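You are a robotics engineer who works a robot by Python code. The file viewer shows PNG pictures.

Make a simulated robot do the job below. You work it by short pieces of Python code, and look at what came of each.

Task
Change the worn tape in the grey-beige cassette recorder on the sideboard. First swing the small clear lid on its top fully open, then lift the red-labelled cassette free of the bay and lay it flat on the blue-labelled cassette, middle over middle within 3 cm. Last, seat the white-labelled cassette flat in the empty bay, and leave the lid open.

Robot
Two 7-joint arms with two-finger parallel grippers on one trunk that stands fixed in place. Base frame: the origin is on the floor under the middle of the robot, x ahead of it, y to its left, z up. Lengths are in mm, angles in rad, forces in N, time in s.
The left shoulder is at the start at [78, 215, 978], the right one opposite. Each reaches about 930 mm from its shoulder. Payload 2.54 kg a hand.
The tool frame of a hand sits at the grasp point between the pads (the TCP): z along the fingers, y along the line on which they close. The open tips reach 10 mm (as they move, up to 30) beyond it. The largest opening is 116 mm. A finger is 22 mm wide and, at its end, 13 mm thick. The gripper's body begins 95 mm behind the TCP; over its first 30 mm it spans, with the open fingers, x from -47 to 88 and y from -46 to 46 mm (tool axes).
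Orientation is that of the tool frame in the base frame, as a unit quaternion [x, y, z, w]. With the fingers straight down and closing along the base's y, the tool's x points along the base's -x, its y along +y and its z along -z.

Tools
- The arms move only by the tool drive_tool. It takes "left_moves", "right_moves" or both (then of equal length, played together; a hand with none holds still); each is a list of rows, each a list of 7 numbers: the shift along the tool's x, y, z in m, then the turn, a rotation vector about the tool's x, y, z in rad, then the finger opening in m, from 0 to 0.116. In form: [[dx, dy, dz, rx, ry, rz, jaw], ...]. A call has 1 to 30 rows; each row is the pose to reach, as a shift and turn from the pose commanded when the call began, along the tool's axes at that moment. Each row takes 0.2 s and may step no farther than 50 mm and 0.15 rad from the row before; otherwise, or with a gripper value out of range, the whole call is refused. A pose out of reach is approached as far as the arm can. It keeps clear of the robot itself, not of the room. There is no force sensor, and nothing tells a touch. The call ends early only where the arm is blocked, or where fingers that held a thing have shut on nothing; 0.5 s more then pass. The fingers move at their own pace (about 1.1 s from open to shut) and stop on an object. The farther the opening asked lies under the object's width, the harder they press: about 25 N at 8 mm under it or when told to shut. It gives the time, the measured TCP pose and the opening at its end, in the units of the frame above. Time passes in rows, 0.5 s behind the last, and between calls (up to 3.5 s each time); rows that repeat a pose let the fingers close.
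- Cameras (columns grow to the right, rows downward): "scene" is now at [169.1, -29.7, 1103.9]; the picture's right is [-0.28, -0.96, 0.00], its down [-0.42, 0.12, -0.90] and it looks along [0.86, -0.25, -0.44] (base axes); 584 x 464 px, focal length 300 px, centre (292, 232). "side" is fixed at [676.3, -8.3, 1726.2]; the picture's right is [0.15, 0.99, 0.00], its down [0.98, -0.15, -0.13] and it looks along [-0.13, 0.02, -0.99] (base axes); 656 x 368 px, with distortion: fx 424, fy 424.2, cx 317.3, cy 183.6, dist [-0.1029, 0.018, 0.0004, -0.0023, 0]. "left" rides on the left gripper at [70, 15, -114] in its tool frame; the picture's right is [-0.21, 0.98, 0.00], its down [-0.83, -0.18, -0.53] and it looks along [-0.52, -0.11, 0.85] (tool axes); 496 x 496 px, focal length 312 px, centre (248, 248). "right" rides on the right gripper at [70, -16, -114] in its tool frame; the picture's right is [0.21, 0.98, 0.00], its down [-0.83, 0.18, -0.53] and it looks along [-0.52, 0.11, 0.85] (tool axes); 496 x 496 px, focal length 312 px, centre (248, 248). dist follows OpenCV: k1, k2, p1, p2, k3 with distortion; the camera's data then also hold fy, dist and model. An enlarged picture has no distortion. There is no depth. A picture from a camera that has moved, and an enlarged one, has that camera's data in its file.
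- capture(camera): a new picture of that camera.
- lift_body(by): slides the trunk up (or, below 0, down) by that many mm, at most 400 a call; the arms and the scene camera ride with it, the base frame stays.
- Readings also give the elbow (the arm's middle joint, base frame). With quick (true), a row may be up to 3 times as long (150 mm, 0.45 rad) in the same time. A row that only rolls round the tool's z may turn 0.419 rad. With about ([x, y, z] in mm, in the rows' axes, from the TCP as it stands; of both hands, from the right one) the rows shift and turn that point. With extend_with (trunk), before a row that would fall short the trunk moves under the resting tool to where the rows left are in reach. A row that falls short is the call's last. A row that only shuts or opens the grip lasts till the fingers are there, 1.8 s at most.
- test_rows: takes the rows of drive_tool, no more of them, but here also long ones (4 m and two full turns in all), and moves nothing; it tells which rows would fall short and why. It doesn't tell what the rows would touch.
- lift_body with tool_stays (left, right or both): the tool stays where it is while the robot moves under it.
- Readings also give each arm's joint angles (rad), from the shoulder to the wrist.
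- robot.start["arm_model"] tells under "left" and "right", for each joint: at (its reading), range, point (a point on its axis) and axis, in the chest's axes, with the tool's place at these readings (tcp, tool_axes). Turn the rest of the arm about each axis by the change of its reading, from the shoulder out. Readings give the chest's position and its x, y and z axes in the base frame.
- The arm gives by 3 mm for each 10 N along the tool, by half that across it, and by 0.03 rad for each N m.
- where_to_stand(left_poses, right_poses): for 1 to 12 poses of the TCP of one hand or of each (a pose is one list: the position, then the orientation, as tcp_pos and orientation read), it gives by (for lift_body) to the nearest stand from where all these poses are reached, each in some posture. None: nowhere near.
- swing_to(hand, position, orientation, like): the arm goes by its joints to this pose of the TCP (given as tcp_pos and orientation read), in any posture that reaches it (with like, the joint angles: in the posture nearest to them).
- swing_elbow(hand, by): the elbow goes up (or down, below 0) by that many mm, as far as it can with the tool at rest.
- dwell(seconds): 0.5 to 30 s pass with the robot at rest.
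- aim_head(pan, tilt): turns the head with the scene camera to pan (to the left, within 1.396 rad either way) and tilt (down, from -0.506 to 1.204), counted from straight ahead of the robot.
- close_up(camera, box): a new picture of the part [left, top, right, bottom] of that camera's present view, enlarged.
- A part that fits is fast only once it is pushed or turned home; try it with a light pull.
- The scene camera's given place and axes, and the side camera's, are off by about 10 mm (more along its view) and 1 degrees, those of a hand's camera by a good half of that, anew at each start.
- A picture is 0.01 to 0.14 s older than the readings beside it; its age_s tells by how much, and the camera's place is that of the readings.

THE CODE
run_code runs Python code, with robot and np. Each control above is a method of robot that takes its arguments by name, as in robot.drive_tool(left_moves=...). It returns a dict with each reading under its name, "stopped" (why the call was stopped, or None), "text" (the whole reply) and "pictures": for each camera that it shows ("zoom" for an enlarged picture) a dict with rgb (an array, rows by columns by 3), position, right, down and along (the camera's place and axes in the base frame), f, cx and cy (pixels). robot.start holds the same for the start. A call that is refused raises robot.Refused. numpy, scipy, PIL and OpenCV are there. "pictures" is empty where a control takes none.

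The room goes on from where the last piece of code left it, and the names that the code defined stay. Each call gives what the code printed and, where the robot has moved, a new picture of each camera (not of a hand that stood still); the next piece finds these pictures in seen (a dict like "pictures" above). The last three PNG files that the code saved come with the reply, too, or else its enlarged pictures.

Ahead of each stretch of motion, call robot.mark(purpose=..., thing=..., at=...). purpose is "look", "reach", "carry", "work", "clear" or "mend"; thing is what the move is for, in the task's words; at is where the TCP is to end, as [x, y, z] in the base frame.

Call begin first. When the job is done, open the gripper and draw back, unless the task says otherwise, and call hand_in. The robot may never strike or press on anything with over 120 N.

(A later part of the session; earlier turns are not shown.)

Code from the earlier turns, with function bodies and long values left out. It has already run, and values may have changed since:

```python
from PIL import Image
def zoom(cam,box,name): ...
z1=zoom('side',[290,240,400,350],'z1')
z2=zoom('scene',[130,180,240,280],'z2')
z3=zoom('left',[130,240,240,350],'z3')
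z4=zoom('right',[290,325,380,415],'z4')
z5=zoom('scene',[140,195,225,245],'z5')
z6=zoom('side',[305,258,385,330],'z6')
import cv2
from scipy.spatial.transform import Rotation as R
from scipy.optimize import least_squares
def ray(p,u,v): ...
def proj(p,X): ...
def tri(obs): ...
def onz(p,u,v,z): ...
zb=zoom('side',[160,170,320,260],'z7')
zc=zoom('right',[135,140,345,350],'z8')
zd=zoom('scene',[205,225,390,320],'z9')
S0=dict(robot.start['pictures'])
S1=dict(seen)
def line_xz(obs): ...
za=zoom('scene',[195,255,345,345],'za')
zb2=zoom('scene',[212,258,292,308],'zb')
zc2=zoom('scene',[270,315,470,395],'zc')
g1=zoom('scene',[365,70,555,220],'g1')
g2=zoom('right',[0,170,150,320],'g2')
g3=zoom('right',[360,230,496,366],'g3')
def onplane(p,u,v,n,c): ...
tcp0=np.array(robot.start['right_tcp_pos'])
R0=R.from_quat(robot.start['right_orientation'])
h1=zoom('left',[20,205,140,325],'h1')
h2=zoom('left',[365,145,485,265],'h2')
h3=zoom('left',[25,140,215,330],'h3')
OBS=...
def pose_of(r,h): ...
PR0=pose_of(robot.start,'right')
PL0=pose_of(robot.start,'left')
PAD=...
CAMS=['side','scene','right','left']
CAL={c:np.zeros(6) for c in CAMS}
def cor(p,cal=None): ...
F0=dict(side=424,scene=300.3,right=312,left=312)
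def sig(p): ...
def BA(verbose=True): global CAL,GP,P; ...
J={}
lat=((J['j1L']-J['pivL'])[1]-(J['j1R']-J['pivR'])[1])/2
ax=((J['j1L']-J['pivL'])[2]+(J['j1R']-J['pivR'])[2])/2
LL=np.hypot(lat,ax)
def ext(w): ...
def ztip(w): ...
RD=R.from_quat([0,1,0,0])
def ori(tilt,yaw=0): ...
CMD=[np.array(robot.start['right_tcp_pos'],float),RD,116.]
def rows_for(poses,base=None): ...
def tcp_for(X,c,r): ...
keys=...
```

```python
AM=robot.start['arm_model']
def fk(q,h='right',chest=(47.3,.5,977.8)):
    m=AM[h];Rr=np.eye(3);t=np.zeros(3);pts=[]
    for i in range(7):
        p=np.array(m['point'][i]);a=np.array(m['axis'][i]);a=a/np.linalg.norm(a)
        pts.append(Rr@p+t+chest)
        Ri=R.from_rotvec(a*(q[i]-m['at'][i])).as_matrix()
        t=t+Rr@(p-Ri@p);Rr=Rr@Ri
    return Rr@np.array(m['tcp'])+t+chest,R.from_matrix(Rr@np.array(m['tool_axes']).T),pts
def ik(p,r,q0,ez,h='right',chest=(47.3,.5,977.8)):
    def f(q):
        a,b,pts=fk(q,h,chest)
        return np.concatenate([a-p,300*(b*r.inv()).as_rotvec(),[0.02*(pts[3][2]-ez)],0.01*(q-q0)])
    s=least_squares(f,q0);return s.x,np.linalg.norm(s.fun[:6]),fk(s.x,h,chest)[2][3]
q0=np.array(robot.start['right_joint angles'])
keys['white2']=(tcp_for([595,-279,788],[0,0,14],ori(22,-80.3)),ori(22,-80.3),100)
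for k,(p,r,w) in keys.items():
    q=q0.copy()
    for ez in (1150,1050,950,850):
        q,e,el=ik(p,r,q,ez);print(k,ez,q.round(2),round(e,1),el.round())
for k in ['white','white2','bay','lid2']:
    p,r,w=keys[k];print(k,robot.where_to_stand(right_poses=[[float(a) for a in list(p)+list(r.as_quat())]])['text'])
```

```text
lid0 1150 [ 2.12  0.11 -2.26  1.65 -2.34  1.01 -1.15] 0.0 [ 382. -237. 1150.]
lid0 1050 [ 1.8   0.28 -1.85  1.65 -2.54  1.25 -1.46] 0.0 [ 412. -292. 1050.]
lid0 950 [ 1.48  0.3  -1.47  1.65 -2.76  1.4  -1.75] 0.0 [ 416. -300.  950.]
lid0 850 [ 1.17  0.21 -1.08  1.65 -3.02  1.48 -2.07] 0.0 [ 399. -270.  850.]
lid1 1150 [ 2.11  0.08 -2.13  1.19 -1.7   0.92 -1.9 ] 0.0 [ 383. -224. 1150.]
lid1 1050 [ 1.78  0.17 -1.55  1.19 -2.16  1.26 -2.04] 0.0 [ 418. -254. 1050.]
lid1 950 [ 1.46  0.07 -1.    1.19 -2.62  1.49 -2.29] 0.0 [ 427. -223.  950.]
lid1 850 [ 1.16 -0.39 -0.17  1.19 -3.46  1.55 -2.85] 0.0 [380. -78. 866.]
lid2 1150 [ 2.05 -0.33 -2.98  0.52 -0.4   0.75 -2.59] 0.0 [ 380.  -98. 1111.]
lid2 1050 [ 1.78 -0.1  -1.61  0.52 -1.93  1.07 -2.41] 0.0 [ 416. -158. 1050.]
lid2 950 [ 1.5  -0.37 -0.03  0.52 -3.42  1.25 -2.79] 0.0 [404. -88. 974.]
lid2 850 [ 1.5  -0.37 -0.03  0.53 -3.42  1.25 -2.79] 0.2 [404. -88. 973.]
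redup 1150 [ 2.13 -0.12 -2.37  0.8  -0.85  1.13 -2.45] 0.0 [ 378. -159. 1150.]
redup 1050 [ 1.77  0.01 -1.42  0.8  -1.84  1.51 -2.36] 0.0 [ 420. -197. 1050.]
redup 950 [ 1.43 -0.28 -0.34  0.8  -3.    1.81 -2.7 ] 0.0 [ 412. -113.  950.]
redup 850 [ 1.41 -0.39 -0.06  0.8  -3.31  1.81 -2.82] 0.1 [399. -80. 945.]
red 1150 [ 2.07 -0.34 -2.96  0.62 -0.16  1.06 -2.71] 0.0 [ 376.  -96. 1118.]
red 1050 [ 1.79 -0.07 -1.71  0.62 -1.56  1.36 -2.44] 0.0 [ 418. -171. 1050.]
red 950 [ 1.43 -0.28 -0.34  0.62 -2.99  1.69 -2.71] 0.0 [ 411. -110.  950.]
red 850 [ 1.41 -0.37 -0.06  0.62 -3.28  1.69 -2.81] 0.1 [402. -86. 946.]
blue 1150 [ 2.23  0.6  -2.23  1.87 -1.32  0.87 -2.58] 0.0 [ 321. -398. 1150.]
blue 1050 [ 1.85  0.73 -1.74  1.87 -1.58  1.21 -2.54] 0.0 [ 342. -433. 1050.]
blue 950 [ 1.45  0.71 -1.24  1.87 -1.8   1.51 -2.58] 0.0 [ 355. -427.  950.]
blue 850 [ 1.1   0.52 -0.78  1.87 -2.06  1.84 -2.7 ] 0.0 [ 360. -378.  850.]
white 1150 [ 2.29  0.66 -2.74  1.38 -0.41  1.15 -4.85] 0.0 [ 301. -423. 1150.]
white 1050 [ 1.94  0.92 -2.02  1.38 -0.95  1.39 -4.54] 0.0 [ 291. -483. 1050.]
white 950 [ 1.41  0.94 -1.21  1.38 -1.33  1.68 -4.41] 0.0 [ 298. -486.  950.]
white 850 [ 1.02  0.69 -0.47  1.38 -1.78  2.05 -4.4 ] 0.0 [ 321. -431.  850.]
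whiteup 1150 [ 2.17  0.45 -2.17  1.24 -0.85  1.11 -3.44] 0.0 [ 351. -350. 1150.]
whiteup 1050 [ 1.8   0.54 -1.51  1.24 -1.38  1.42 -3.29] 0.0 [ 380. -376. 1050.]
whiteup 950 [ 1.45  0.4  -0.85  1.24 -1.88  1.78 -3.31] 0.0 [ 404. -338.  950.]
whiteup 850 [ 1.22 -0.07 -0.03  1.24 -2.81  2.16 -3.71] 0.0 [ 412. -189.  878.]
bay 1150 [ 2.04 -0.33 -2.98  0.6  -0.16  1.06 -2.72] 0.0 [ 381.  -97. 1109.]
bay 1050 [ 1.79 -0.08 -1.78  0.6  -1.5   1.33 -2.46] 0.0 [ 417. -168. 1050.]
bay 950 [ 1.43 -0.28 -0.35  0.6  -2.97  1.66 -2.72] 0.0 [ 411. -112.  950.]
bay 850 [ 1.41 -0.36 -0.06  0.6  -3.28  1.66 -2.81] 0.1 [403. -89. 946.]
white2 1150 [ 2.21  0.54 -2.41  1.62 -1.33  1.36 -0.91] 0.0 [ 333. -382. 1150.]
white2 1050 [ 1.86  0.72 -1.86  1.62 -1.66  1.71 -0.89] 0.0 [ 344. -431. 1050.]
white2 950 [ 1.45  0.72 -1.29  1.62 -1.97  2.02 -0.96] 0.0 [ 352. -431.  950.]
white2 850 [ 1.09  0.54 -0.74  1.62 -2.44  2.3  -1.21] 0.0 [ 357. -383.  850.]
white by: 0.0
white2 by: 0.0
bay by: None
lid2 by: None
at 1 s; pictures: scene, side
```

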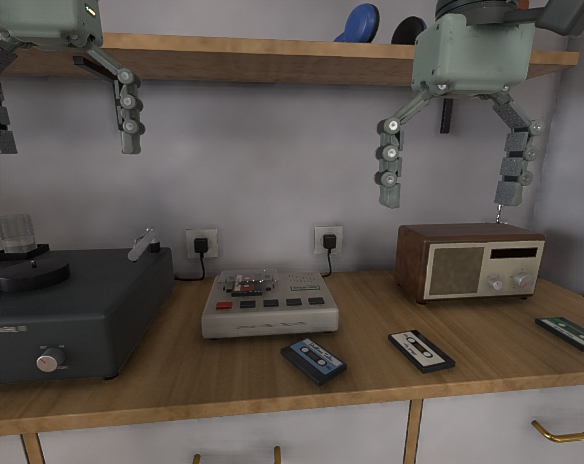

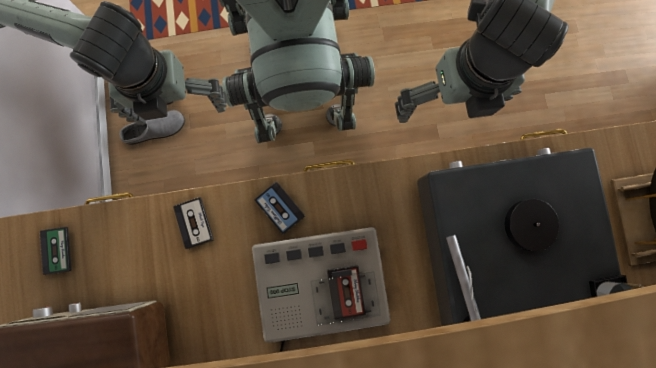

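```python
from scipy.spatial.transform import Slerp, RotationSpline
from scipy.interpolate import PchipInterpolator, CubicSpline
def path(wps,v=32.,w=0.10,ease=True,spline=True):
    # wps: list of (pos,rot,jaw), starting from CMD; v mm and w rad per row at peak
    W=[tuple(CMD)]+list(wps)
    d=[max(np.linalg.norm(np.array(b[0])-a[0])/v,(a[1].inv()*b[1]).magnitude()/w,1e-3) for a,b in zip(W,W[1:])]
    s=np.concatenate([[0],np.cumsum(d)])
    fp=PchipInterpolator(s,np.array([a[0] for a in W])) if spline else (lambda t:np.array([np.interp(t,s,[a[0][i] for a in W]) for i in range(3)]))
    fr=Slerp(s,R.concatenate([a[1] for a in W]))
    n=int(np.ceil(s[-1]+(2 if ease else 0)))
    vel=np.ones(n)
    if ease:
        k=np.arange(n);vel=np.minimum(1,np.minimum((k+1)/3,(n-k)/3))
    t=np.clip(np.cumsum(vel)/vel.sum()*s[-1],0,s[-1])
    return [(fp(x),fr(x),float(np.interp(x,s,[a[2] for a in W]))) for x in t]
def go(poses,**kw):
    global LAST
    r=robot.drive_tool(right_moves=rows_for(poses),**kw);LAST=r
    CMD[:]=[np.array(poses[-1][0],float),poses[-1][1],poses[-1][2]]
    p,q=pose_of(r,'right')
    print('rows',len(poses),'stopped',r['stopped'],'t',r['time_s'],'tcp',p,'err',p-CMD[0],(q*CMD[1].inv()).as_rotvec(),'jaw',r['right_grip_width'],'q',r['right_joint angles'],'elbow',r['right_elbow'],'chest',r['chest position'])
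    return r
robot.mark(purpose='reach',thing='tab of the clear lid',at=[727,25,878])
ps=path([(np.array([625,-15,965.]),ori(42),75)],v=36,w=.11)
print(robot.test_rows(right_moves=rows_for(ps))['text'])
r=go(ps)
```

```text
every row is in reach
rows 10 stopped None t 3.5 tcp [624.6 -12.9 963. ] err [-0.4  2.1 -2. ] [0.    0.005 0.   ] jaw 76.6 q [2.269, 0.374, -1.932, 1.77, -1.676, 1.215, -1.721] elbow [335.4, -325.2, 1183.7] chest [47.8, 0.5, 976.6]
at 4 s; pictures: scene, right, side
```

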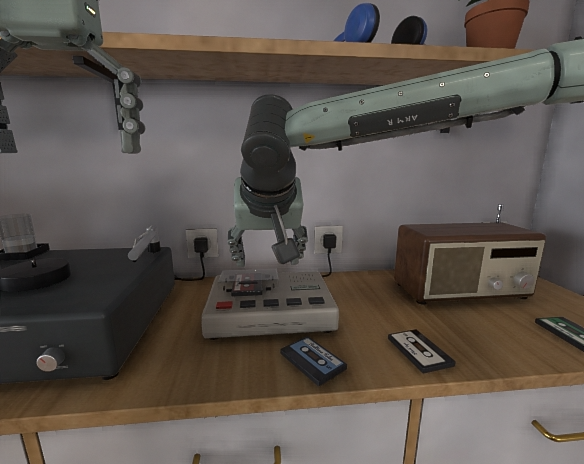

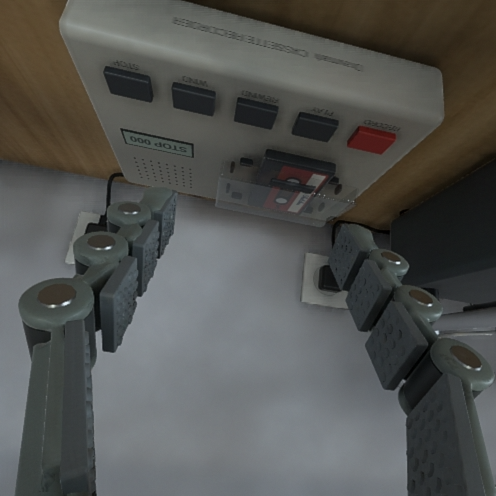

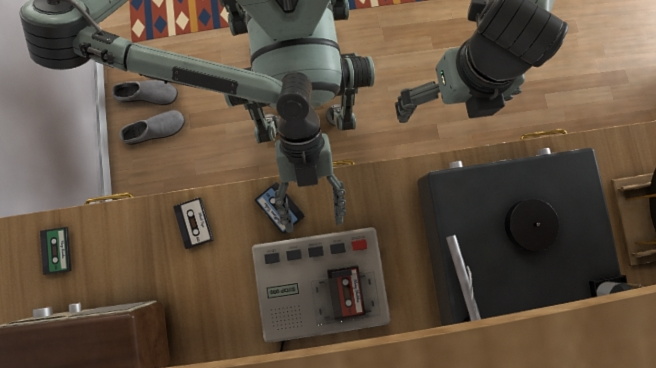

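```python
def zoom(cam,box,name,marks=None):
    global ZR
    r=robot.close_up(camera=cam,box=[int(b) for b in box]);ZR=r
    p=r['pictures']['zoom'];p['cam']=cam
    im=p['rgb'].copy()
    if marks is not None:
        for X in marks:
            u,v=proj(cor(p),X)
            if abs(u)<2000 and abs(v)<2000: cv2.circle(im,(int(round(u)),int(round(v))),2,(0,255,0),-1)
    Image.fromarray(im).save(name+'.png')
    return p
a1=zoom('right',[210,115,360,265],'a1')
print(ZR['text'])
PR1=pose_of(LAST,'right')
for n in P:
    if n[:2] not in('wh','bl'): print(n,proj(cor(a1),P[n]).round())
a2=zoom('right',[115,170,205,260],'a2')
a3=zoom('right',[310,210,400,300],'a3')
for p,y in((a2,-1),(a3,1)):
    w=LAST['right_grip_width']
    print([proj(cor(p),PR1[0]+PR1[1].apply([sx*GP[0],y*w/2,z+ext(w)])).round() for z in GP[1:] for sx in(1,-1)])
print(a1['position'],seen['right']['position'],LAST['pictures'].keys())
```

```text
3.31 times; it has an f, cx and cy of its own
post_fr [124. 166.]
post_br [ 93. 275.]
post_rf [ 78. 183.]
post_rb [ 64. 250.]
post_lf [430. 256.]
post_lb [374. 313.]
red_hub_back [241. 284.]
red_fr [188. 141.]
red_fl [422. 192.]
red_lab_fl [388. 204.]
red_lab_bl [292. 323.]
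red_lab_br [261. 317.]
tab_fr [209. 216.]
tab_fl [354. 246.]
lid_fr [ 35. 203.]
lid_br [ 23. 302.]
lid_fl [492. 294.]
lid_bl [373. 371.]
[array([385., 104.]), array([358., 335.]), array([324., 230.]), array([299., 487.])]
[array([218.,  66.]), array([129., 272.]), array([307., 213.]), array([198., 438.])]
[ 496.1  -30.9 1002.7] [ 496.1  -30.9 1002.7] dict_keys([])
at 4 s; pictures: a1.png, a2.png, a3.png
```

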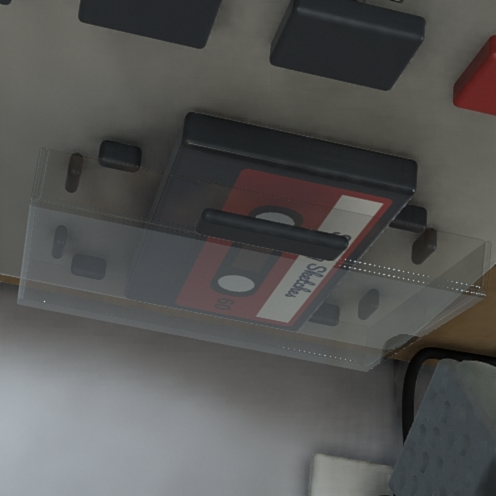

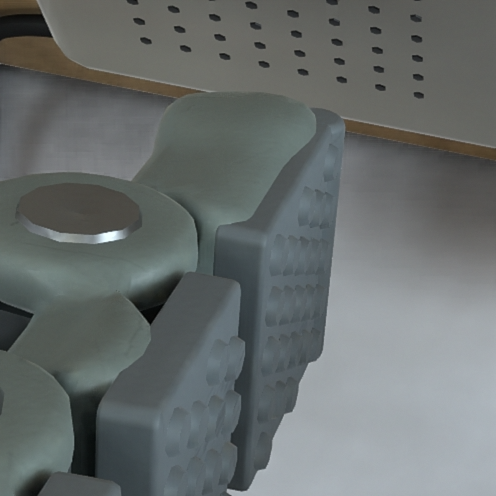

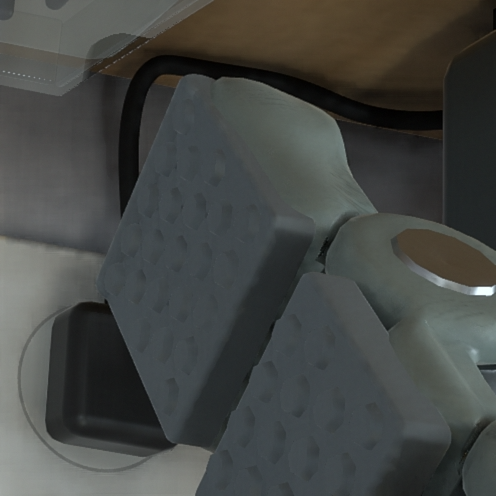

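```python
def add(p,d):
    for k,(u,v) in d.items(): OBS.setdefault(k,[]).append((p,u,v))
add(a1,dict(post_fr=(119,165),post_br=(87,274),post_rf=(72,185),post_rb=(58,251),post_lf=(423,257),post_lb=(367,314),red_hub_back=(236,285),red_fr=(182,141),red_fl=(416,191),red_lab_fl=(382,204),red_lab_bl=(288,323),red_lab_br=(256,316),tab_fr=(202,217),tab_fl=(349,245),lid_fr=(30,203),lid_br=(18,303),lid_fl=(486,295),lid_bl=(368,371)))
BA()
def padfit(p,pose,uv):
    # corners: tip+x, tip-x, base+x, base-x (None if unseen) -> y, ztip, lean
    def f(x):
        out=[]
        for (sx,b),o in zip([(1,0),(-1,0),(1,1),(-1,1)],uv):
            if o is None: continue
            l=(GP[1]-GP[2])*b
            out+=list(proj(cor(p),pose[0]+pose[1].apply([sx*GP[0],x[0]-l*np.sin(x[2]),x[1]-l*np.cos(x[2])]))-o)
        return out
    s=least_squares(f,[0,20,0]);return s.x.round(2),np.abs(s.fun).max().round(1)
print(padfit(a2,PR1,[(346,117),(322,359),(266,235),(246,491)]),padfit(a3,PR1,[(182,71),(95,286),(279,211),(171,443)]))
print(padfit(g2,PR0,[(397,81),(397,240),(309,167),(318,338)]),padfit(g3,PR0,[(127,64),(50,210),(226,187),(131,335)]))
```

```text
rms 0.7592057626165146 pad [ 10.659   5.071 -18.477] [0.109 0.9   0.902]
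side [-3.802  3.971 10.919] [ 0.599 -0.306 -0.237]
scene [ -2.735   7.215 -19.691] [-0.03   1.453  0.19 ]
right [-4.173  0.376  6.285] [ 0.743 -0.233  0.308]
left [5.538 8.67  9.299] [-0.427 -0.193 -0.147]
post_fr [754.3 -18.5 845.7] [1.4 0.4 0.7] [0.6, 0.7, 1.1, 1.2, 2.2, 1.1]
post_br [825.  -18.7 846. ] [1.6 0.4 0.7] [0.1, 1.2, 0.8, 0.6, 1.2, 1.5]
post_rf [767.2 -30.1 846.6] [1.5 0.4 0.7] [2.0, 0.4, 3.2, 0.7, 1.3, 1.1]
post_rb [810.6 -30.1 846.4] [1.6 0.4 0.7] [1.9, 1.5, 2.6, 0.9, 0.9, 0.7]
post_lf [767.3  76.8 846.1] [1.4 0.4 0.7] [1.3, 0.3, 2.4, 1.2, 0.5, 1.5]
post_lb [811.2  76.6 846.1] [1.6 0.4 0.7] [1.7, 0.7, 2.5, 1.3, 1.5, 1.5]
red_hub_back [802.2  28.3 849.9] [1.5 0.4 0.7] [0.2, 2.0, 0.9, 1.7, 2.1, 0.5]
red_fr [733.1  -4.7 847.9] [1.4 0.4 0.8] [3.0, 0.7, 3.4, 1.9, 3.0, 0.6]
red_fl [733.3  59.2 847.8] [1.4 0.4 0.8] [1.4, 3.7, 0.9, 3.8, 0.6, 0.8]
red_lab_fl [739.3  52.4 849.7] [1.4 0.4 0.7] [1.0, 5.7, 3.0, 1.4, 3.2, 0.1]
red_lab_bl [824.4  52.6 849.3] [1.6 0.4 0.7] [0.3, 5.2, 1.5, 0.9, 6.2, 0.8]
red_lab_br [824.2  41.3 849.3] [1.6 0.4 0.7] [0.3, 1.3, 1.6, 0.8, 0.9, 0.5]
tab_fr [737.    3.8 865.9] [1.3 0.3 0.7] [1.6, 1.1, 1.4, 1.4, 1.3, 0.7]
tab_fl [737.7  43.5 865.1] [1.3 0.4 0.7] [1.3, 1.2, 0.4, 2.0, 1.6, 0.8]
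lid_fr [748.3 -40.6 866.1] [1.4 0.4 0.7] [2.3, 1.7, 2.8, 0.7, 1.5, 0.9]
lid_br [836.  -40.3 856.2] [1.6 0.5 0.7] [1.5, 0.8, 1.3, 0.4]
lid_fl [747.3  87.  865.7] [1.4 0.5 0.7] [0.3, 1.1, 0.7, 0.6]
lid_bl [836.3  87.4 856. ] [1.6 0.5 0.7] [0.5, 1.5, 1.3, 0.9, 0.5]
wh_hub_f [ 572.2 -281.5  794.8] [1.3 0.8 1.3] [1.1, 0.6, 1.0, 0.2]
wh_hub_b [ 613.1 -274.2  795.6] [1.3 0.8 1.3] [1.4, 0.7, 1.2, 0.2]
wh_fr [ 549.8 -318.3  793.9] [1.2 0.9 1.4] [0.4, 0.6, 1.0, 1.1]
wh_fl [ 539.2 -256.2  793.4] [1.2 0.8 1.4] [0.1, 0.3, 0.6, 0.9]
wh_bl [ 637.1 -240.4  793.1] [1.4 0.8 1.3] [0.6, 1.4, 0.9, 0.5]
wh_br [ 647.3 -301.8  793.4] [1.4 0.9 1.3] [0.3, 0.4, 1.4, 1.1]
bl_hub_f [570.7 -98.8 795. ] [1.2 0.5 1.2] [0.1, 0.6, 1.2, 0.3, 0.7]
bl_hub_b [606.3 -76.8 795. ] [1.3 0.5 1.2] [0.5, 0.2, 1.2, 0.6, 1.2]
bl_fr [ 562.5 -139.3  793.3] [1.3 0.6 1.3] [1.7, 3.2, 1.2, 0.1, 0.3]
bl_fl [529.6 -85.7 793. ] [1.2 0.5 1.3] [0.8, 0.9, 2.0, 0.6, 1.3]
bl_bl [613.7 -33.5 792.6] [1.3 0.5 1.1] [1.1, 0.4, 0.5, 0.7, 1.4]
bl_br [646.8 -87.2 792.3] [1.4 0.6 1.2] [1.0, 0.3, 1.1, 1.4]
(array([-40.61,  17.36,   0.04]), np.float64(12.7)) (array([34.78, 18.06, -0.03]), np.float64(9.9))
(array([-57.66,   5.43,   0.02]), np.float64(6.8)) (array([57.48,  4.58, -0.02]), np.float64(6.5))
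at 4 s; pictures: none, as the robot has not moved
```

```python
rg=ori(65);zg=rg.apply([0,0,1])
G=tcp_for([740.5,23.6,863.7],[6.0,-2,18.5],rg);print(G)
pre=G-zg*24
ps=path([(pre-zg*25,ori(62),58),(pre,rg,56)],v=28,w=.10)
r=go(ps)
```

```text
[726.269  25.6   876.956]
rows 7 stopped None t 5.4 tcp [703.8  26.4 886.9] err [-0.718  0.8   -0.199] [ 0.004 -0.002  0.   ] jaw 57.4 q [2.07, 0.187, -2.129, 1.73, -2.384, 1.133, -1.218] elbow [388.8, -264.8, 1134.1] chest [47.7, 0.4, 976.6]
at 5 s; pictures: scene, right, side
```

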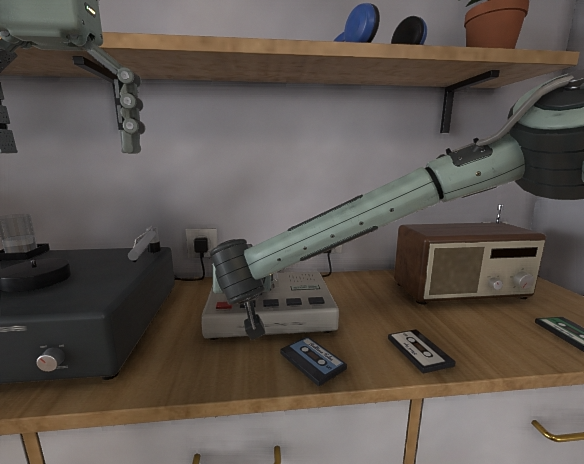

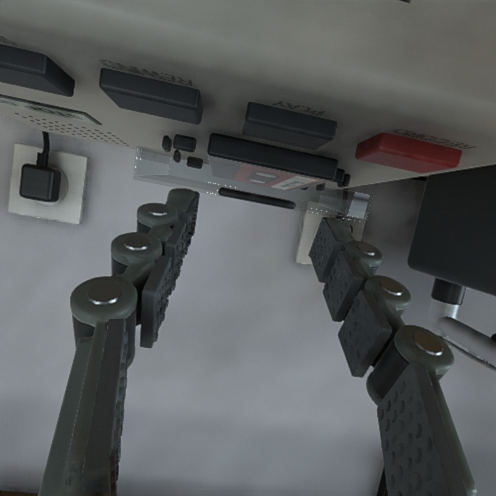

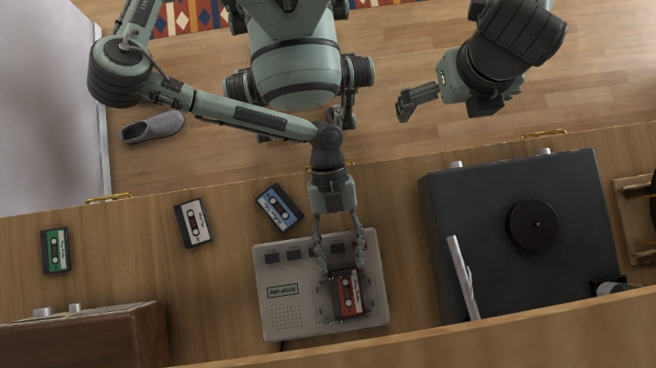

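```python
PR2=pose_of(LAST,'right')
def bright(name,g=0.7):
    im=np.array(Image.open(name+'.png'))/255.;lo,hi=np.percentile(im,[0.5,99.7]);Image.fromarray((np.clip((im-lo)/(hi-lo),0,1)**g*255).astype('uint8')).save(name+'.png')
b1=zoom('right',[125,115,255,245],'b1');bright('b1')
b2=zoom('right',[260,145,390,275],'b2');bright('b2')
b3=zoom('side',[300,235,390,330],'b3');bright('b3')
for n in P:
    if n[:2] not in('wh','bl'): print(n,proj(cor(b1),P[n]).round(),proj(cor(b2),P[n]).round())
for p in (b1,b2,b3):
  for y in(-1,1): print([proj(cor(p),PR2[0]+PR2[1].apply([sx*GP[0],y*28.7-2.9,z])).round() for z in (22,-1.5) for sx in(1,-1)])
```

```text
post_fr [216. 134.] [-299.   19.]
post_br [258. 201.] [-257.   87.]
post_rf [149. 140.] [-366.   25.]
post_rb [190. 181.] [-325.   66.]
post_lf [817. 274.] [302. 159.]
post_lb [732. 289.] [217. 175.]
red_hub_back [495. 257.] [-20. 143.]
red_fr [303. 143.] [-212.   28.]
red_fl [785. 242.] [270. 128.]
red_lab_fl [719. 251.] [204. 137.]
red_lab_bl [598. 286.] [ 83. 172.]
red_lab_br [545. 275.] [ 30. 161.]
tab_fr [345. 299.] [-170.  185.]
tab_fl [637. 351.] [122. 236.]
lid_fr [ 25. 242.] [-490.  128.]
lid_br [151. 236.] [-365.  122.]
lid_fl [905. 411.] [390. 296.]
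lid_bl [735. 350.] [219. 236.]
[array([265., 294.]), array([244., 451.]), array([230., 382.]), array([209., 556.])]
[array([736., 387.]), array([683., 532.]), array([779., 486.]), array([715., 644.])]
[array([-251.,  179.]), array([-271.,  337.]), array([-285.,  267.]), array([-306.,  442.])]
[array([221., 273.]), array([168., 418.]), array([264., 371.]), array([200., 529.])]
[array([253., 113.]), array([256., 133.]), array([247.,  71.]), array([250.,  91.])]
[array([364.,  96.]), array([370., 115.]), array([359.,  54.]), array([365.,  73.])]
at 5 s; pictures: b1.png, b2.png, b3.png
```

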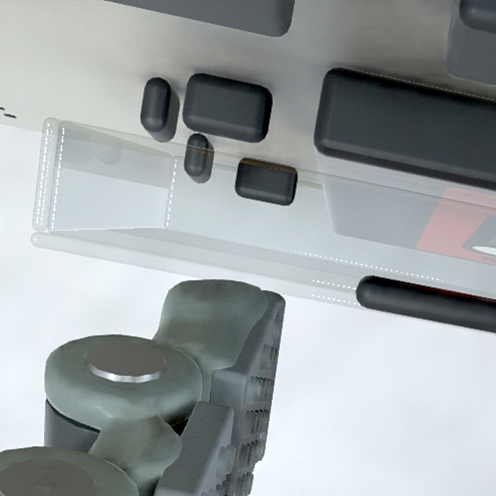

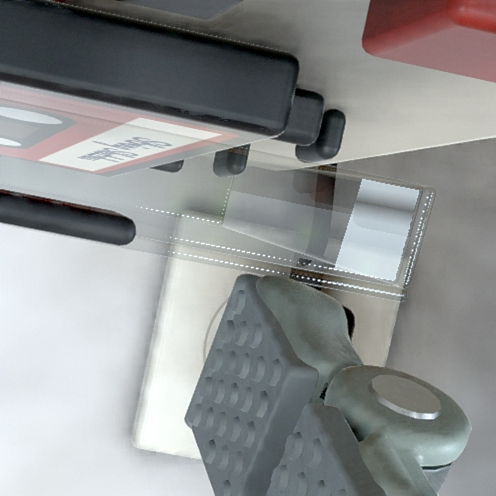

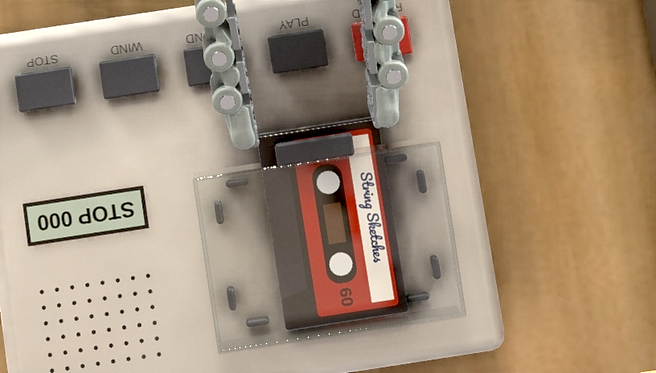

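```python
add(b1,dict(post_fr=(226,136),post_br=(265,203),post_rf=(158,139),post_rb=(198,181),red_fr=(313,147),tab_fr=(356,301),lid_fr=(31,245),lid_br=(161,237)))
add(b2,dict(post_lf=(316,160),post_lb=(229,175),red_fl=(283,131),tab_fl=(135,242),lid_fl=(404,302),red_lab_bl=(95,172),red_lab_br=(41,161)))
add(b3,dict(post_fr=(237,183),post_br=(258,321),post_rf=(219,212),post_rb=(231,298),post_lf=(422,181),post_lb=(435,267),red_hub_back=(341,264),lid_fr=(193,179),tab_fr=(275,143),tab_fl=(352,134)))
PADS={'r1-':(PR1,[(a2,0,346,117),(a2,1,322,359),(a2,2,266,235),(a2,3,246,491)]),
      'r1+':(PR1,[(a3,0,182,71),(a3,1,95,286),(a3,2,279,211),(a3,3,171,443)]),
      'r2-':(PR2,[(b1,0,286,293),(b1,1,266,452),(b1,2,250,380),(b3,1,258,143)]),
      'r2+':(PR2,[(b2,0,238,274),(b2,1,184,420),(b2,2,288,369),(b3,1,374,125)])}
def BA(show=None):
    global CAL,P,GP,PP
    names=list(OBS);pn=list(PADS);n0=27+3*len(pn)
    x0=np.concatenate([np.concatenate([CAL[c] for c in CAMS]),[11,5,-20]]+[[30*(1 if k[-1]=='+' else -1),20,0] for k in pn]+[tri([(cor(p),u,v) for p,u,v in OBS[n]])[0] for n in names])
    def res(x):
        cal={c:x[6*i:6*i+6] for i,c in enumerate(CAMS)};wx,zt,zb_=x[24:27];X=x[n0:].reshape(-1,3)
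        cache={}
        def C(p):
            if id(p) not in cache: cache[id(p)]=cor(p,cal)
            return cache[id(p)]
        out=[]
        for c in CAMS:
            s=1 if c in('side','scene') else .55
            out+=list(cal[c]/(s*np.array([6,6,10,.011,.011,.011])))
        out.append((wx-11)/.5)
        for n,Xi in zip(names,X):
            for p,u,v in OBS[n]: out+=list((proj(C(p),Xi)-[u,v])/sig(p))
        for p,u,v,(t,Rt),sx,y,w in PAD:
            out+=list((proj(C(p),t+Rt.apply([sx*wx,y,[zt,zb_][w]]))-[u,v])/(3.0*sig(p)))
        for k,(y,z,le) in zip(pn,x[27:n0].reshape(-1,3)):
            (t,Rt),ob=PADS[k];out.append(le/0.05)
            for p,i,u,v in ob:
                l=(zt-zb_)*(i//2)
                out+=list((proj(C(p),t+Rt.apply([(1-2*(i%2))*wx,y-l*np.sin(le),z-l*np.cos(le)]))-[u,v])/((1.0 if p['cam']=='side' else 2.5)*sig(p)))
        return np.array(out)
    s=least_squares(res,x0,loss='soft_l1',f_scale=2,x_scale='jac',max_nfev=25)
    x=s.x;CAL={c:x[6*i:6*i+6] for i,c in enumerate(CAMS)};GP=x[24:27];P=dict(zip(names,x[n0:].reshape(-1,3)));PP=dict(zip(pn,x[27:n0].reshape(-1,3)))
    print('rms',np.sqrt(np.mean(s.fun**2)),'pad',GP,PP)
    for c in CAMS: print(c,CAL[c][:3],np.degrees(CAL[c][3:]))
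    for i,n in enumerate(names):
        if show is None or n.startswith(show): print(n,P[n].round(1),[round(float(np.linalg.norm(proj(cor(p),P[n])-[u,v])),1) for p,u,v in OBS[n]])
BA()
```

```text
rms 0.8486214699937703 pad [ 10.753   5.148 -18.134] {'r1-': array([-40.876,  18.287,   0.047]), 'r1+': array([35.   , 18.426, -0.026]), 'r2-': array([-29.394,  24.509,   0.03 ]), 'r2+': array([28.601, 23.988, -0.011])}
side [-5.249  3.749 11.382] [ 0.744 -0.114 -0.259]
scene [ -2.608   6.773 -20.232] [-0.216  1.307  0.235]
right [-5.458  0.589  6.242] [1.029 0.258 0.58 ]
left [5.155 9.211 9.218] [-0.116 -0.055 -0.178]
post_fr [752.2 -16.7 845.2] [1.0, 0.9, 0.6, 1.5, 0.9, 2.8, 1.2, 0.6]
post_br [822.9 -16.6 845. ] [0.8, 1.0, 0.4, 1.0, 0.5, 2.9, 2.1, 0.2]
post_rf [765.4 -28.2 845.6] [1.2, 1.5, 3.8, 1.1, 1.2, 2.8, 1.0, 0.5]
post_rb [808.9 -28.  845.2] [1.0, 2.8, 3.4, 1.8, 0.5, 2.2, 2.0, 1.5]
post_lf [765.4  78.8 845.4] [0.9, 1.4, 1.9, 1.8, 0.8, 3.8, 1.7, 0.8]
post_lb [809.3  78.8 845.1] [1.3, 1.1, 2.0, 2.8, 0.5, 3.1, 3.1, 1.3]
red_hub_back [800.2  30.  849.1] [0.7, 2.1, 1.1, 1.6, 3.0, 1.3, 0.6]
red_fr [730.7  -3.2 847.8] [3.2, 0.8, 3.0, 3.3, 1.6, 2.7, 0.6]
red_fl [731.2  60.6 847.6] [1.8, 3.1, 2.0, 4.2, 2.0, 2.0, 0.4]
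red_lab_fl [737.4  53.8 849.3] [0.3, 4.6, 5.2, 0.8, 4.4, 1.9]
red_lab_bl [822.5  54.7 848.2] [0.9, 5.9, 2.5, 2.3, 5.1, 1.2, 3.9]
red_lab_br [822.2  43.4 848.1] [1.0, 0.7, 2.4, 1.9, 0.6, 2.0, 3.3]
tab_fr [734.9   5.3 865.3] [2.0, 1.0, 1.2, 2.1, 0.9, 3.2, 0.4, 2.0]
tab_fl [735.5  45.  865. ] [1.0, 0.8, 1.1, 2.7, 1.0, 2.8, 0.8, 0.5]
lid_fr [746.1 -38.9 865.5] [2.4, 1.0, 2.8, 1.7, 1.0, 2.0, 0.5, 1.4]
lid_br [834.3 -37.9 854.8] [1.1, 1.5, 2.8, 2.6, 4.5]
lid_fl [744.9  88.5 865.7] [0.6, 1.2, 2.4, 3.0, 1.2]
lid_bl [834.3  89.2 855.2] [0.2, 0.8, 2.3, 1.8, 1.0]
wh_hub_f [ 569.7 -279.   794.8] [1.4, 1.6, 1.5, 0.2]
wh_hub_b [ 610.6 -271.8  795.3] [1.5, 0.4, 1.3, 0.2]
wh_fr [ 547.3 -315.7  794. ] [0.9, 1.0, 1.2, 1.2]
wh_fl [ 536.8 -253.8  793.6] [0.6, 0.6, 1.0, 1.0]
wh_bl [ 634.6 -238.   792.7] [0.6, 2.3, 1.3, 0.7]
wh_br [ 644.7 -299.3  792.9] [0.4, 0.9, 1.8, 1.0]
bl_hub_f [568.5 -96.9 795. ] [0.3, 0.4, 0.9, 0.9, 1.0]
bl_hub_b [604.1 -74.9 795. ] [0.4, 0.4, 0.8, 0.7, 1.7]
bl_fr [ 560.5 -137.3  793.3] [1.4, 4.0, 1.4, 0.5, 0.8]
bl_fl [527.5 -83.8 793.2] [1.3, 1.0, 2.4, 0.3, 1.2]
bl_bl [611.4 -31.6 792.7] [1.2, 0.9, 0.8, 1.4, 0.8]
bl_br [644.3 -85.2 792.2] [1.1, 0.1, 0.7, 1.6]
at 5 s; pictures: none, as the robot has not moved
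```

```python
PIV=np.array([738.4,25.1,863.4]);CP=np.array([6.0,-0.4,20.8])
Gm=tcp_for(PIV,CP,PR2[1])
OFF=0.7*(CMD[0]-PR2[0])
G=Gm+OFF;print(G)
ps=path([(G,rg,52)],v=12)
ps+=[(G,rg,35),(G,rg,35)]
r=go(ps)
c1=zoom('right',[170,120,370,320],'c1');bright('c1')
c2=zoom('side',[300,235,390,330],'c2');bright('c2')
```

```text
[722.564  24.869 877.743]
rows 6 stopped None t 7.6 tcp [720.8  23.9 877.9] err [-1.764 -0.969  0.157] [ 0.003 -0.002 -0.001] jaw 39.8 q [2.039, 0.176, -2.142, 1.67, -2.398, 1.101, -1.232] elbow [393.7, -262.0, 1122.3] chest [48.1, -0.8, 976.3]
at 8 s; pictures: scene, right, side, c1.png, c2.png
```

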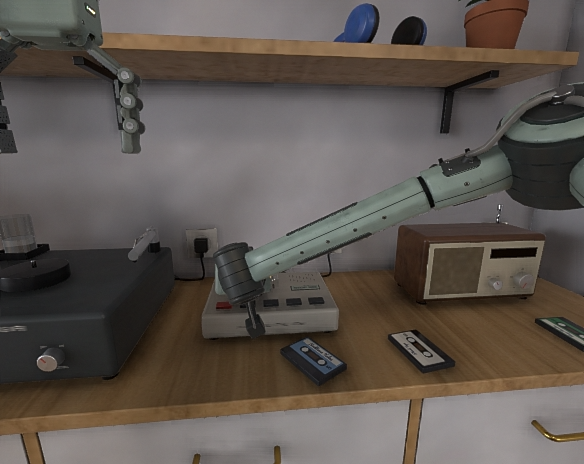

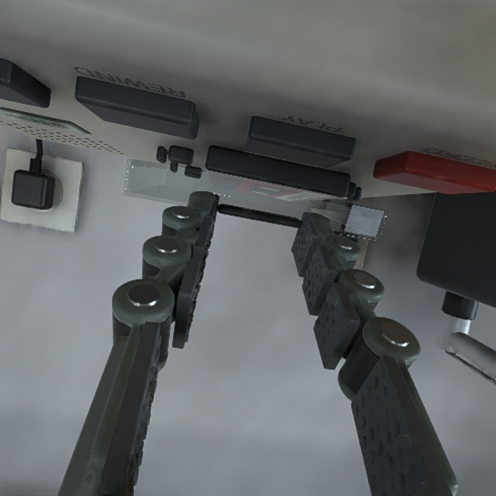

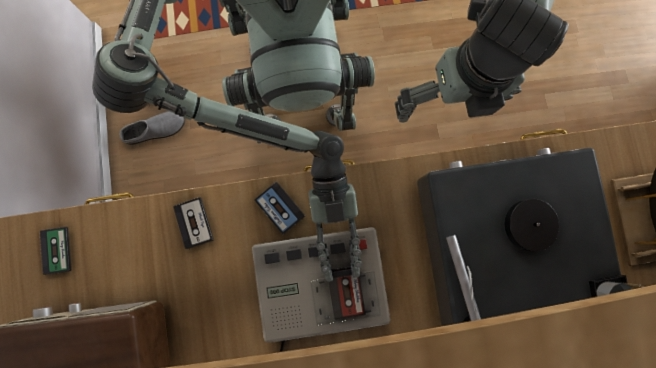

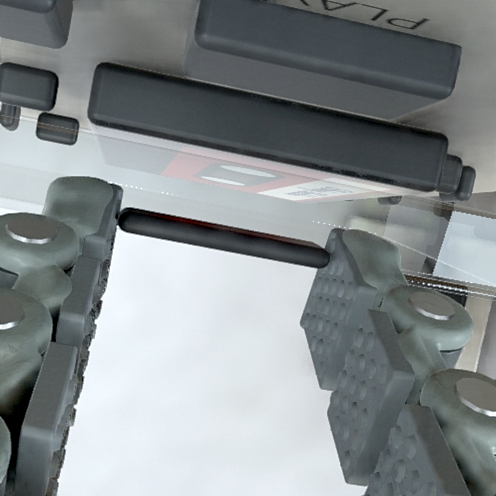

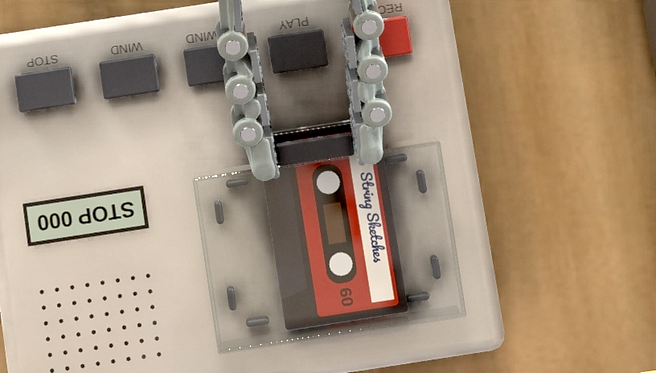

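```python
PIVC=CMD[0]+rg.apply(CP);ARM=np.array([-94.2,0,25.4]);HC=PIVC-ARM;TH0=6.6
def lidpose(th,jaw=35,dr=0):
    t=np.interp(th,[TH0,40,120],[65,46,46]);r_=ori(t)
    a=R.from_euler('y',th-TH0,degrees=True).apply(ARM)
    return (tcp_for(HC+a*(1+dr/np.linalg.norm(a)),CP,r_),r_,jaw)
HW=np.array([832,25.1,838.])
LID0={k:P[k].copy() for k in ['lid_fr','lid_fl','lid_br','lid_bl','tab_fr','tab_fl']}
def lidpts(th,H=None):
    H=HW if H is None else H
    return [H+R.from_euler('y',th-TH0,degrees=True).apply(v-H) for v in LID0.values()]
print([lidpose(t)[0].round() for t in (6.6,30,60,90,100,110)])
print(robot.test_rows(right_moves=rows_for([lidpose(t) for t in np.arange(10,116,5)]))['text'])
robot.mark(purpose='work',thing='clear lid',at=[float(a) for a in lidpose(100)[0]])
r=go([lidpose(t) for t in (9,13,18,23,27,30)])
c1=zoom('right',[110,80,410,380],'c1',lidpts(30));bright('c1')
c2=zoom('side',[300,235,390,330],'c2',lidpts(30));bright('c2')
```

```text
[array([723.,  25., 878.]), array([744.,  25., 916.]), array([787.,  25., 948.]), array([837.,  25., 953.]), array([853.,  25., 949.]), array([869.,  25., 943.])]
every row is in reach
rows 6 stopped None t 9.3 tcp [741.7  24.7 916.4] err [-2.413 -0.169 -0.04 ] [-0.002  0.004 -0.001] jaw 39.8 q [2.089, 0.169, -2.054, 1.447, -1.936, 1.014, -1.667] elbow [386.6, -257.9, 1144.9] chest [47.9, 0.3, 979.0]
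at 9 s; pictures: scene, right, side, c1.png, c2.png
```

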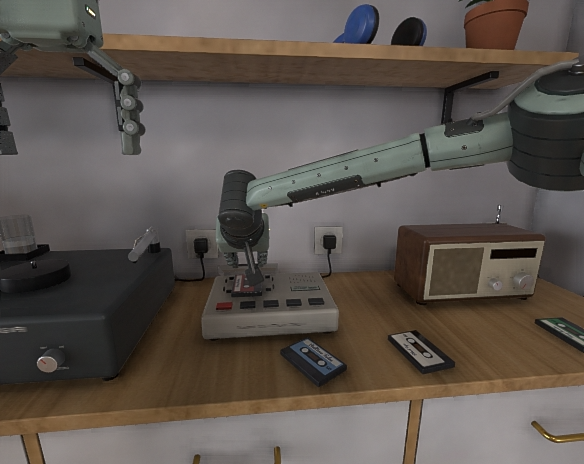

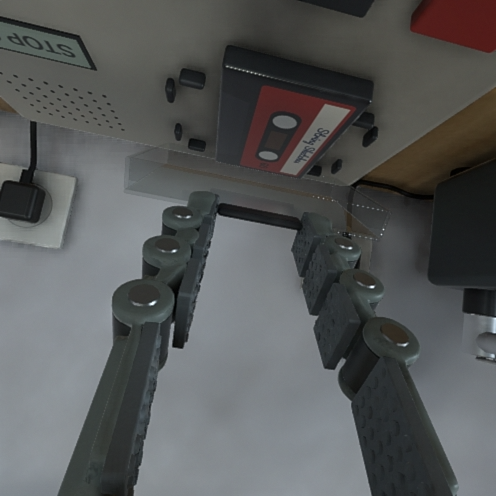

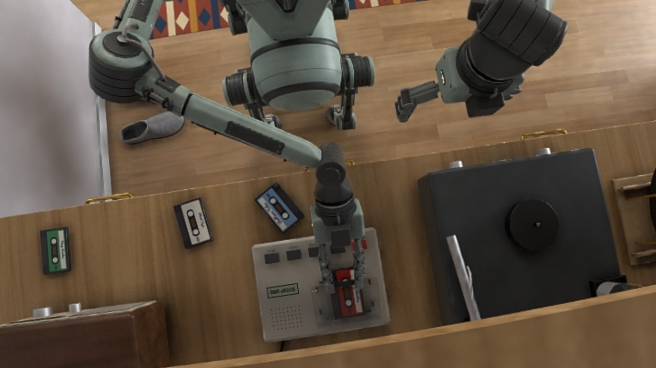

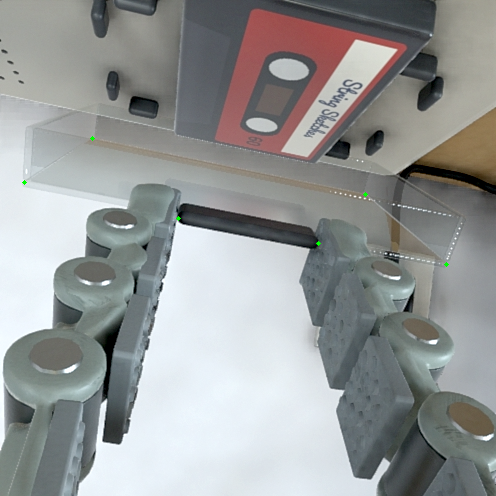

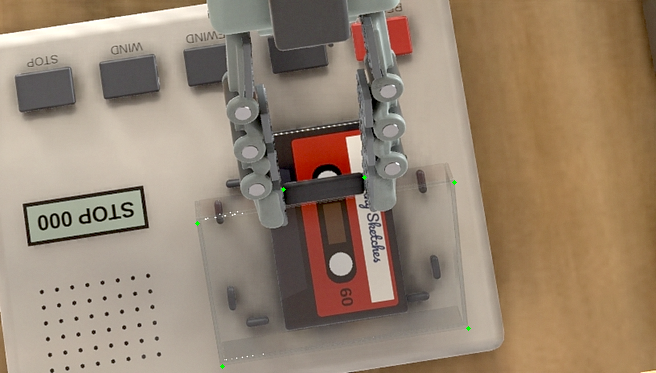

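```python
r=go([lidpose(t) for t in (33,38,45,52,59,66,73,80,86,91,94)])
c1=zoom('right',[90,10,430,350],'c1',lidpts(94));bright('c1')
c2=zoom('side',[300,255,390,350],'c2',lidpts(94));bright('c2')
c3=zoom('scene',[200,215,310,305],'c3',lidpts(94));bright('c3')
```

```text
rows 11 stopped None t 11.9 tcp [839.5  24.9 958.2] err [-3.886  0.031  6.065] [ 0.003 -0.001 -0.001] jaw 39.8 q [1.941, -0.026, -1.929, 0.757, -1.644, 1.028, -2.257] elbow [405.8, -186.5, 1101.2] chest [46.6, 0.9, 978.6]
at 12 s; pictures: scene, right, side, c1.png, c2.png, c3.png
```

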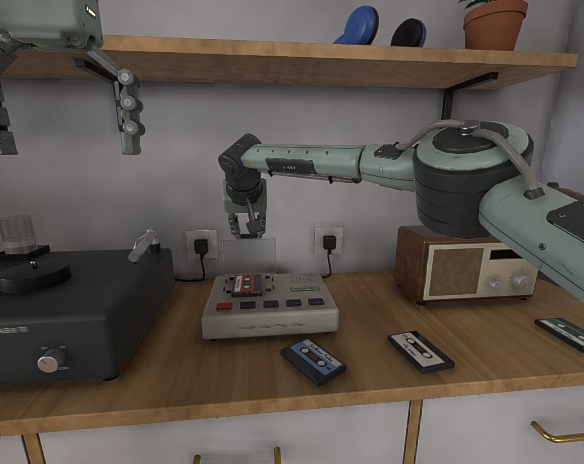

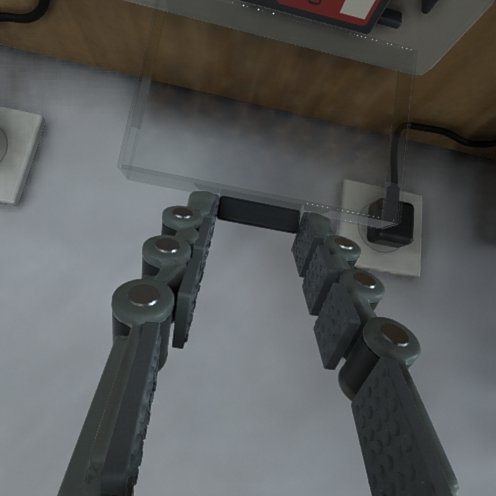

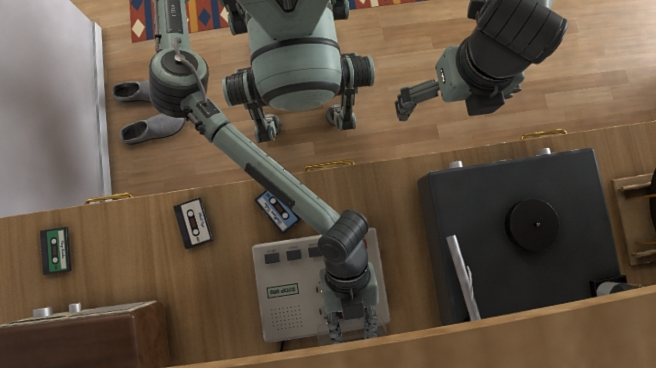

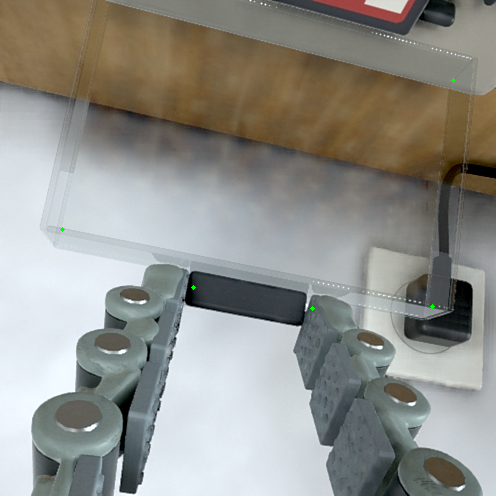

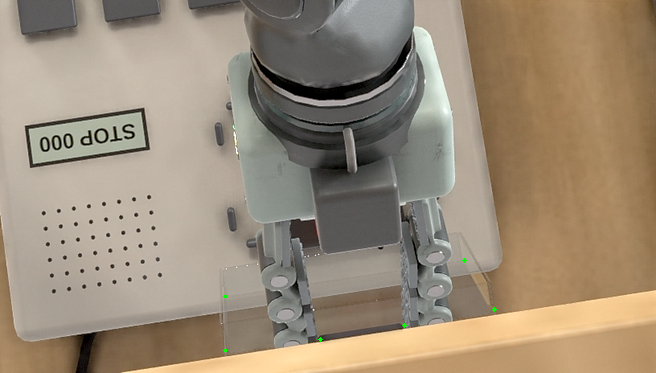

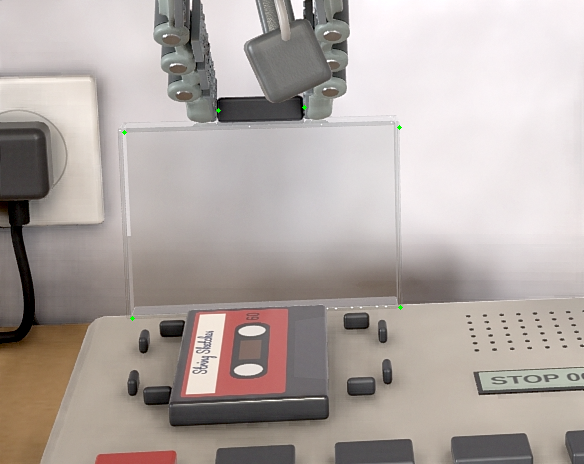

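```python
c1=zoom('right',[100,0,430,330],'c1');bright('c1',1.0)
c2=zoom('side',[305,305,390,350],'c2');bright('c2')
c3=zoom('scene',[212,222,290,284],'c3');bright('c3',1.0)
```

```text
at 12 s; pictures: c1.png, c2.png, c3.png
```

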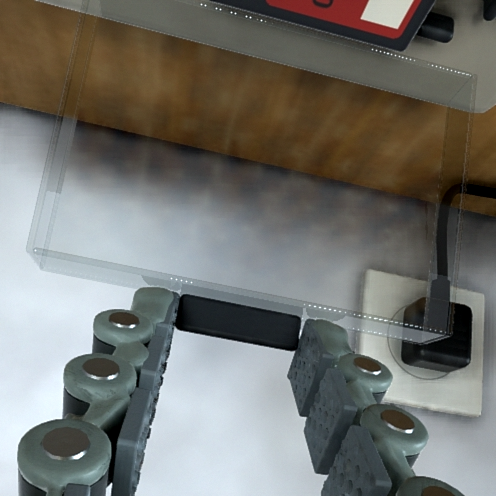

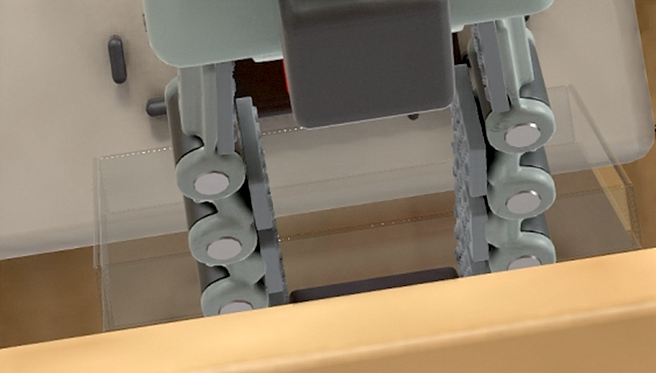

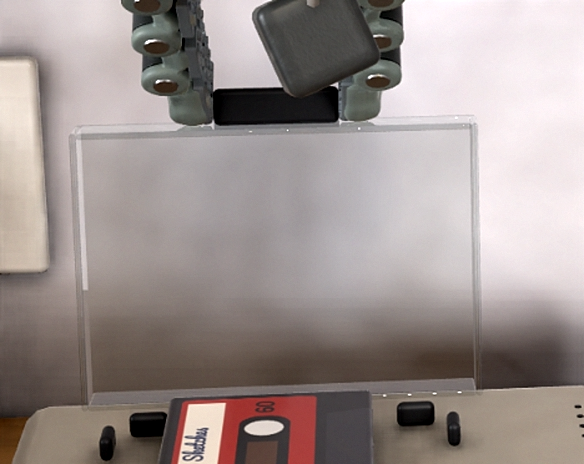

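```python
# lid-frame points (closed): origin at rear top edge, u toward front, w down
def lidX(x,u,w,y): 
    return np.array([x[0],y,x[1]])+R.from_euler('y',x[2],degrees=True).apply([-u,0,-w])
YL,YR=88.9,-38.5;LD=89.4;LH=17
def lidfit(ob,x0=(850,840,94)):
    def f(x): return np.concatenate([(proj(cor(p),lidX(x,*k))-[u,v])/sig(p) for p,k,u,v in ob])
    s=least_squares(f,x0,loss='soft_l1',f_scale=2);print(s.x,s.fun.round(1));return s.x
ob=[(c1,(LD,0,YR),40,269),(c1,(LD,0,YL),433,343),(c1,(LD,LH,YR),26,252),(c1,(LD,LH,YL),453,336),(c1,(0,LH,YL),476,74),
    (c2,(0,LH,YR),95,158),(c2,(0,LH,YL),572,85),(c2,(LD,LH,YR),95,266),(c2,(LD,LH,YL),633,184),(c2,(LD,0,YL),642,249),
    (c3,(LD,0,YL),74,125),(c3,(LD,0,YR),475,115),(c3,(LD,LH,YL),69,132),(c3,(LD,LH,YR),479,121),(c3,(0,LH,YR),482,391),(c3,(0,LH,YL),84,408)]
x94=lidfit(ob)
def hinge(xa,xb):
    Rm=R.from_euler('y',xb[2]-xa[2],degrees=True).as_matrix()[np.ix_([0,2],[0,2])]
    return np.linalg.solve(np.eye(2)-Rm,np.array(xb[:2])-Rm@np.array(xa[:2]))
print(hinge([834.3,855,6.8],x94))
PR3=pose_of(LAST,'right');print(PR3[0]+PR3[1].apply(CP),lidX(x94,LD+7.3,1.5,25),PR3[0]+PR3[1].apply([10.75,0,25.3]),lidX(x94,LD,5,25))
```

```text
[850.659 841.417  94.956] [ 6.3  1.9 -5.5  1.4  6.3 -1.   3.4 -1.1  2.8  2.9 -1.1 -0.   0.4 -0.6
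  0.8 -1.1  0.5 -1.8  1.5  1.8  1.4 -0.6  0.3 -0.9  0.6  0.8 -0.3  0.8
  0.4  1.  -0.2  0.4]
[835.466 839.761]
[850.311  24.538 939.444] [857.518  25.    937.885] [850.254  24.955 932.902] [853.401  25.    930.915]
at 12 s; pictures: none, as the robot has not moved
```

```python
for n in ['red_lab_bl','red_lab_br','post_lb']: print(n,proj(cor(c1),P[n]))
for n in ['post_rb','post_br']: print(n,proj(cor(c2),P[n]),proj(cor(c3),P[n]))
for y in(-32,32):
    for z in (-1.5,-25.5,-49.5):
        print(y,z,proj(cor(c2),PR3[0]+PR3[1].apply([-12,y,z])).round(),proj(cor(c3),PR3[0]+PR3[1].apply([12,y,z])).round(),proj(cor(b3),PR2[0]+PR2[1].apply([-12,y*41/32,z-1])).round())
lidfit([o for o in ob if o[0] is not c2]);lidfit([o for o in ob if o[0] is not c1]);lidfit([o for o in ob if o[0] is c1])
print(fk(LAST['right_joint angles'],chest=np.array(LAST['chest position']))[0],PR3[0])
print(ZR['text'],c1['position'],PR3[0]+PR3[1].apply([70.4,-15.5,-114.4]))
```

```text
red_lab_bl [400.935  33.841]
red_lab_br [365.753  23.138]
post_lb [505.382   4.439]
post_rb [118.076  56.436] [453.667 418.34 ]
post_br [169.309 104.005] [415.863 402.928]
-32 -1.5 [240. 302.] [378.  78.] [228.  98.]
-32 -25.5 [231. 238.] [377.  38.] [222.  54.]
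-32 -49.5 [221. 171.] [377.  -3.] [215.   9.]
32 -1.5 [523. 258.] [169.  82.] [392.  73.]
32 -25.5 [520. 193.] [161.  43.] [387.  29.]
32 -49.5 [517. 126.] [154.   1.] [382. -16.]
[849.249 842.237  94.487] [ 4.6  1.7 -2.7  2.   4.3 -1.9  6.9 -0.8  5.1  1.4  1.  -1.   0.4 -1.2
  0.2  0.6 -0.2  0.6  0.5  0.9 -0.5  0.3]
[850.809 841.521  94.98 ] [-1.1  0.3  0.4 -0.3  0.9 -0.7  0.6 -1.4  1.6  2.2  1.4 -0.8  0.3 -1.1
  0.7  0.6 -0.3  0.6  0.4  0.8 -0.2  0.2]
[849.223 842.217  94.474] [ 4.6  1.6 -2.6  1.9  4.3 -2.   7.  -0.9  5.1  1.3]
[839.763  25.734 956.024] [839.5  24.9 958.2]
7.48 times; it has an f, cx and cy of its own [708.    8.  986.6] [708.262   9.464 986.87 ]
at 12 s; pictures: none, as the robot has not moved
```

```python
HW=np.array([835.,24.7,840.]);ARM2=PR3[0]+PR3[1].apply(CP)-HW;ARM2[1]=0;TH2=93.5
def lidpose2(th,jaw=38):
    r_=ori(46);a=R.from_euler('y',th-TH2,degrees=True).apply(ARM2)
    return (tcp_for(HW+[1.5,0,0]+a,CP,r_),r_,jaw)
r=go([lidpose2(t) for t in (96,99,101.5,103)])
c1=zoom('right',[100,0,430,330],'c1',lidpts(103));bright('c1',1.0)
c2=zoom('side',[305,305,390,350],'c2',lidpts(103));bright('c2')
c3=zoom('scene',[212,222,290,284],'c3',lidpts(103));bright('c3',1.0)
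```

```text
rows 4 stopped None t 13.1 tcp [856.6  25.9 955.3] err [-0.619  0.8    0.982] [-0.001 -0.003 -0.003] jaw 39.5 q [1.904, -0.082, -1.915, 0.616, -1.625, 1.025, -2.344] elbow [406.4, -170.7, 1083.9] chest [47.7, 0.4, 979.3]
at 13 s; pictures: scene, right, side, c1.png, c2.png, c3.png
```

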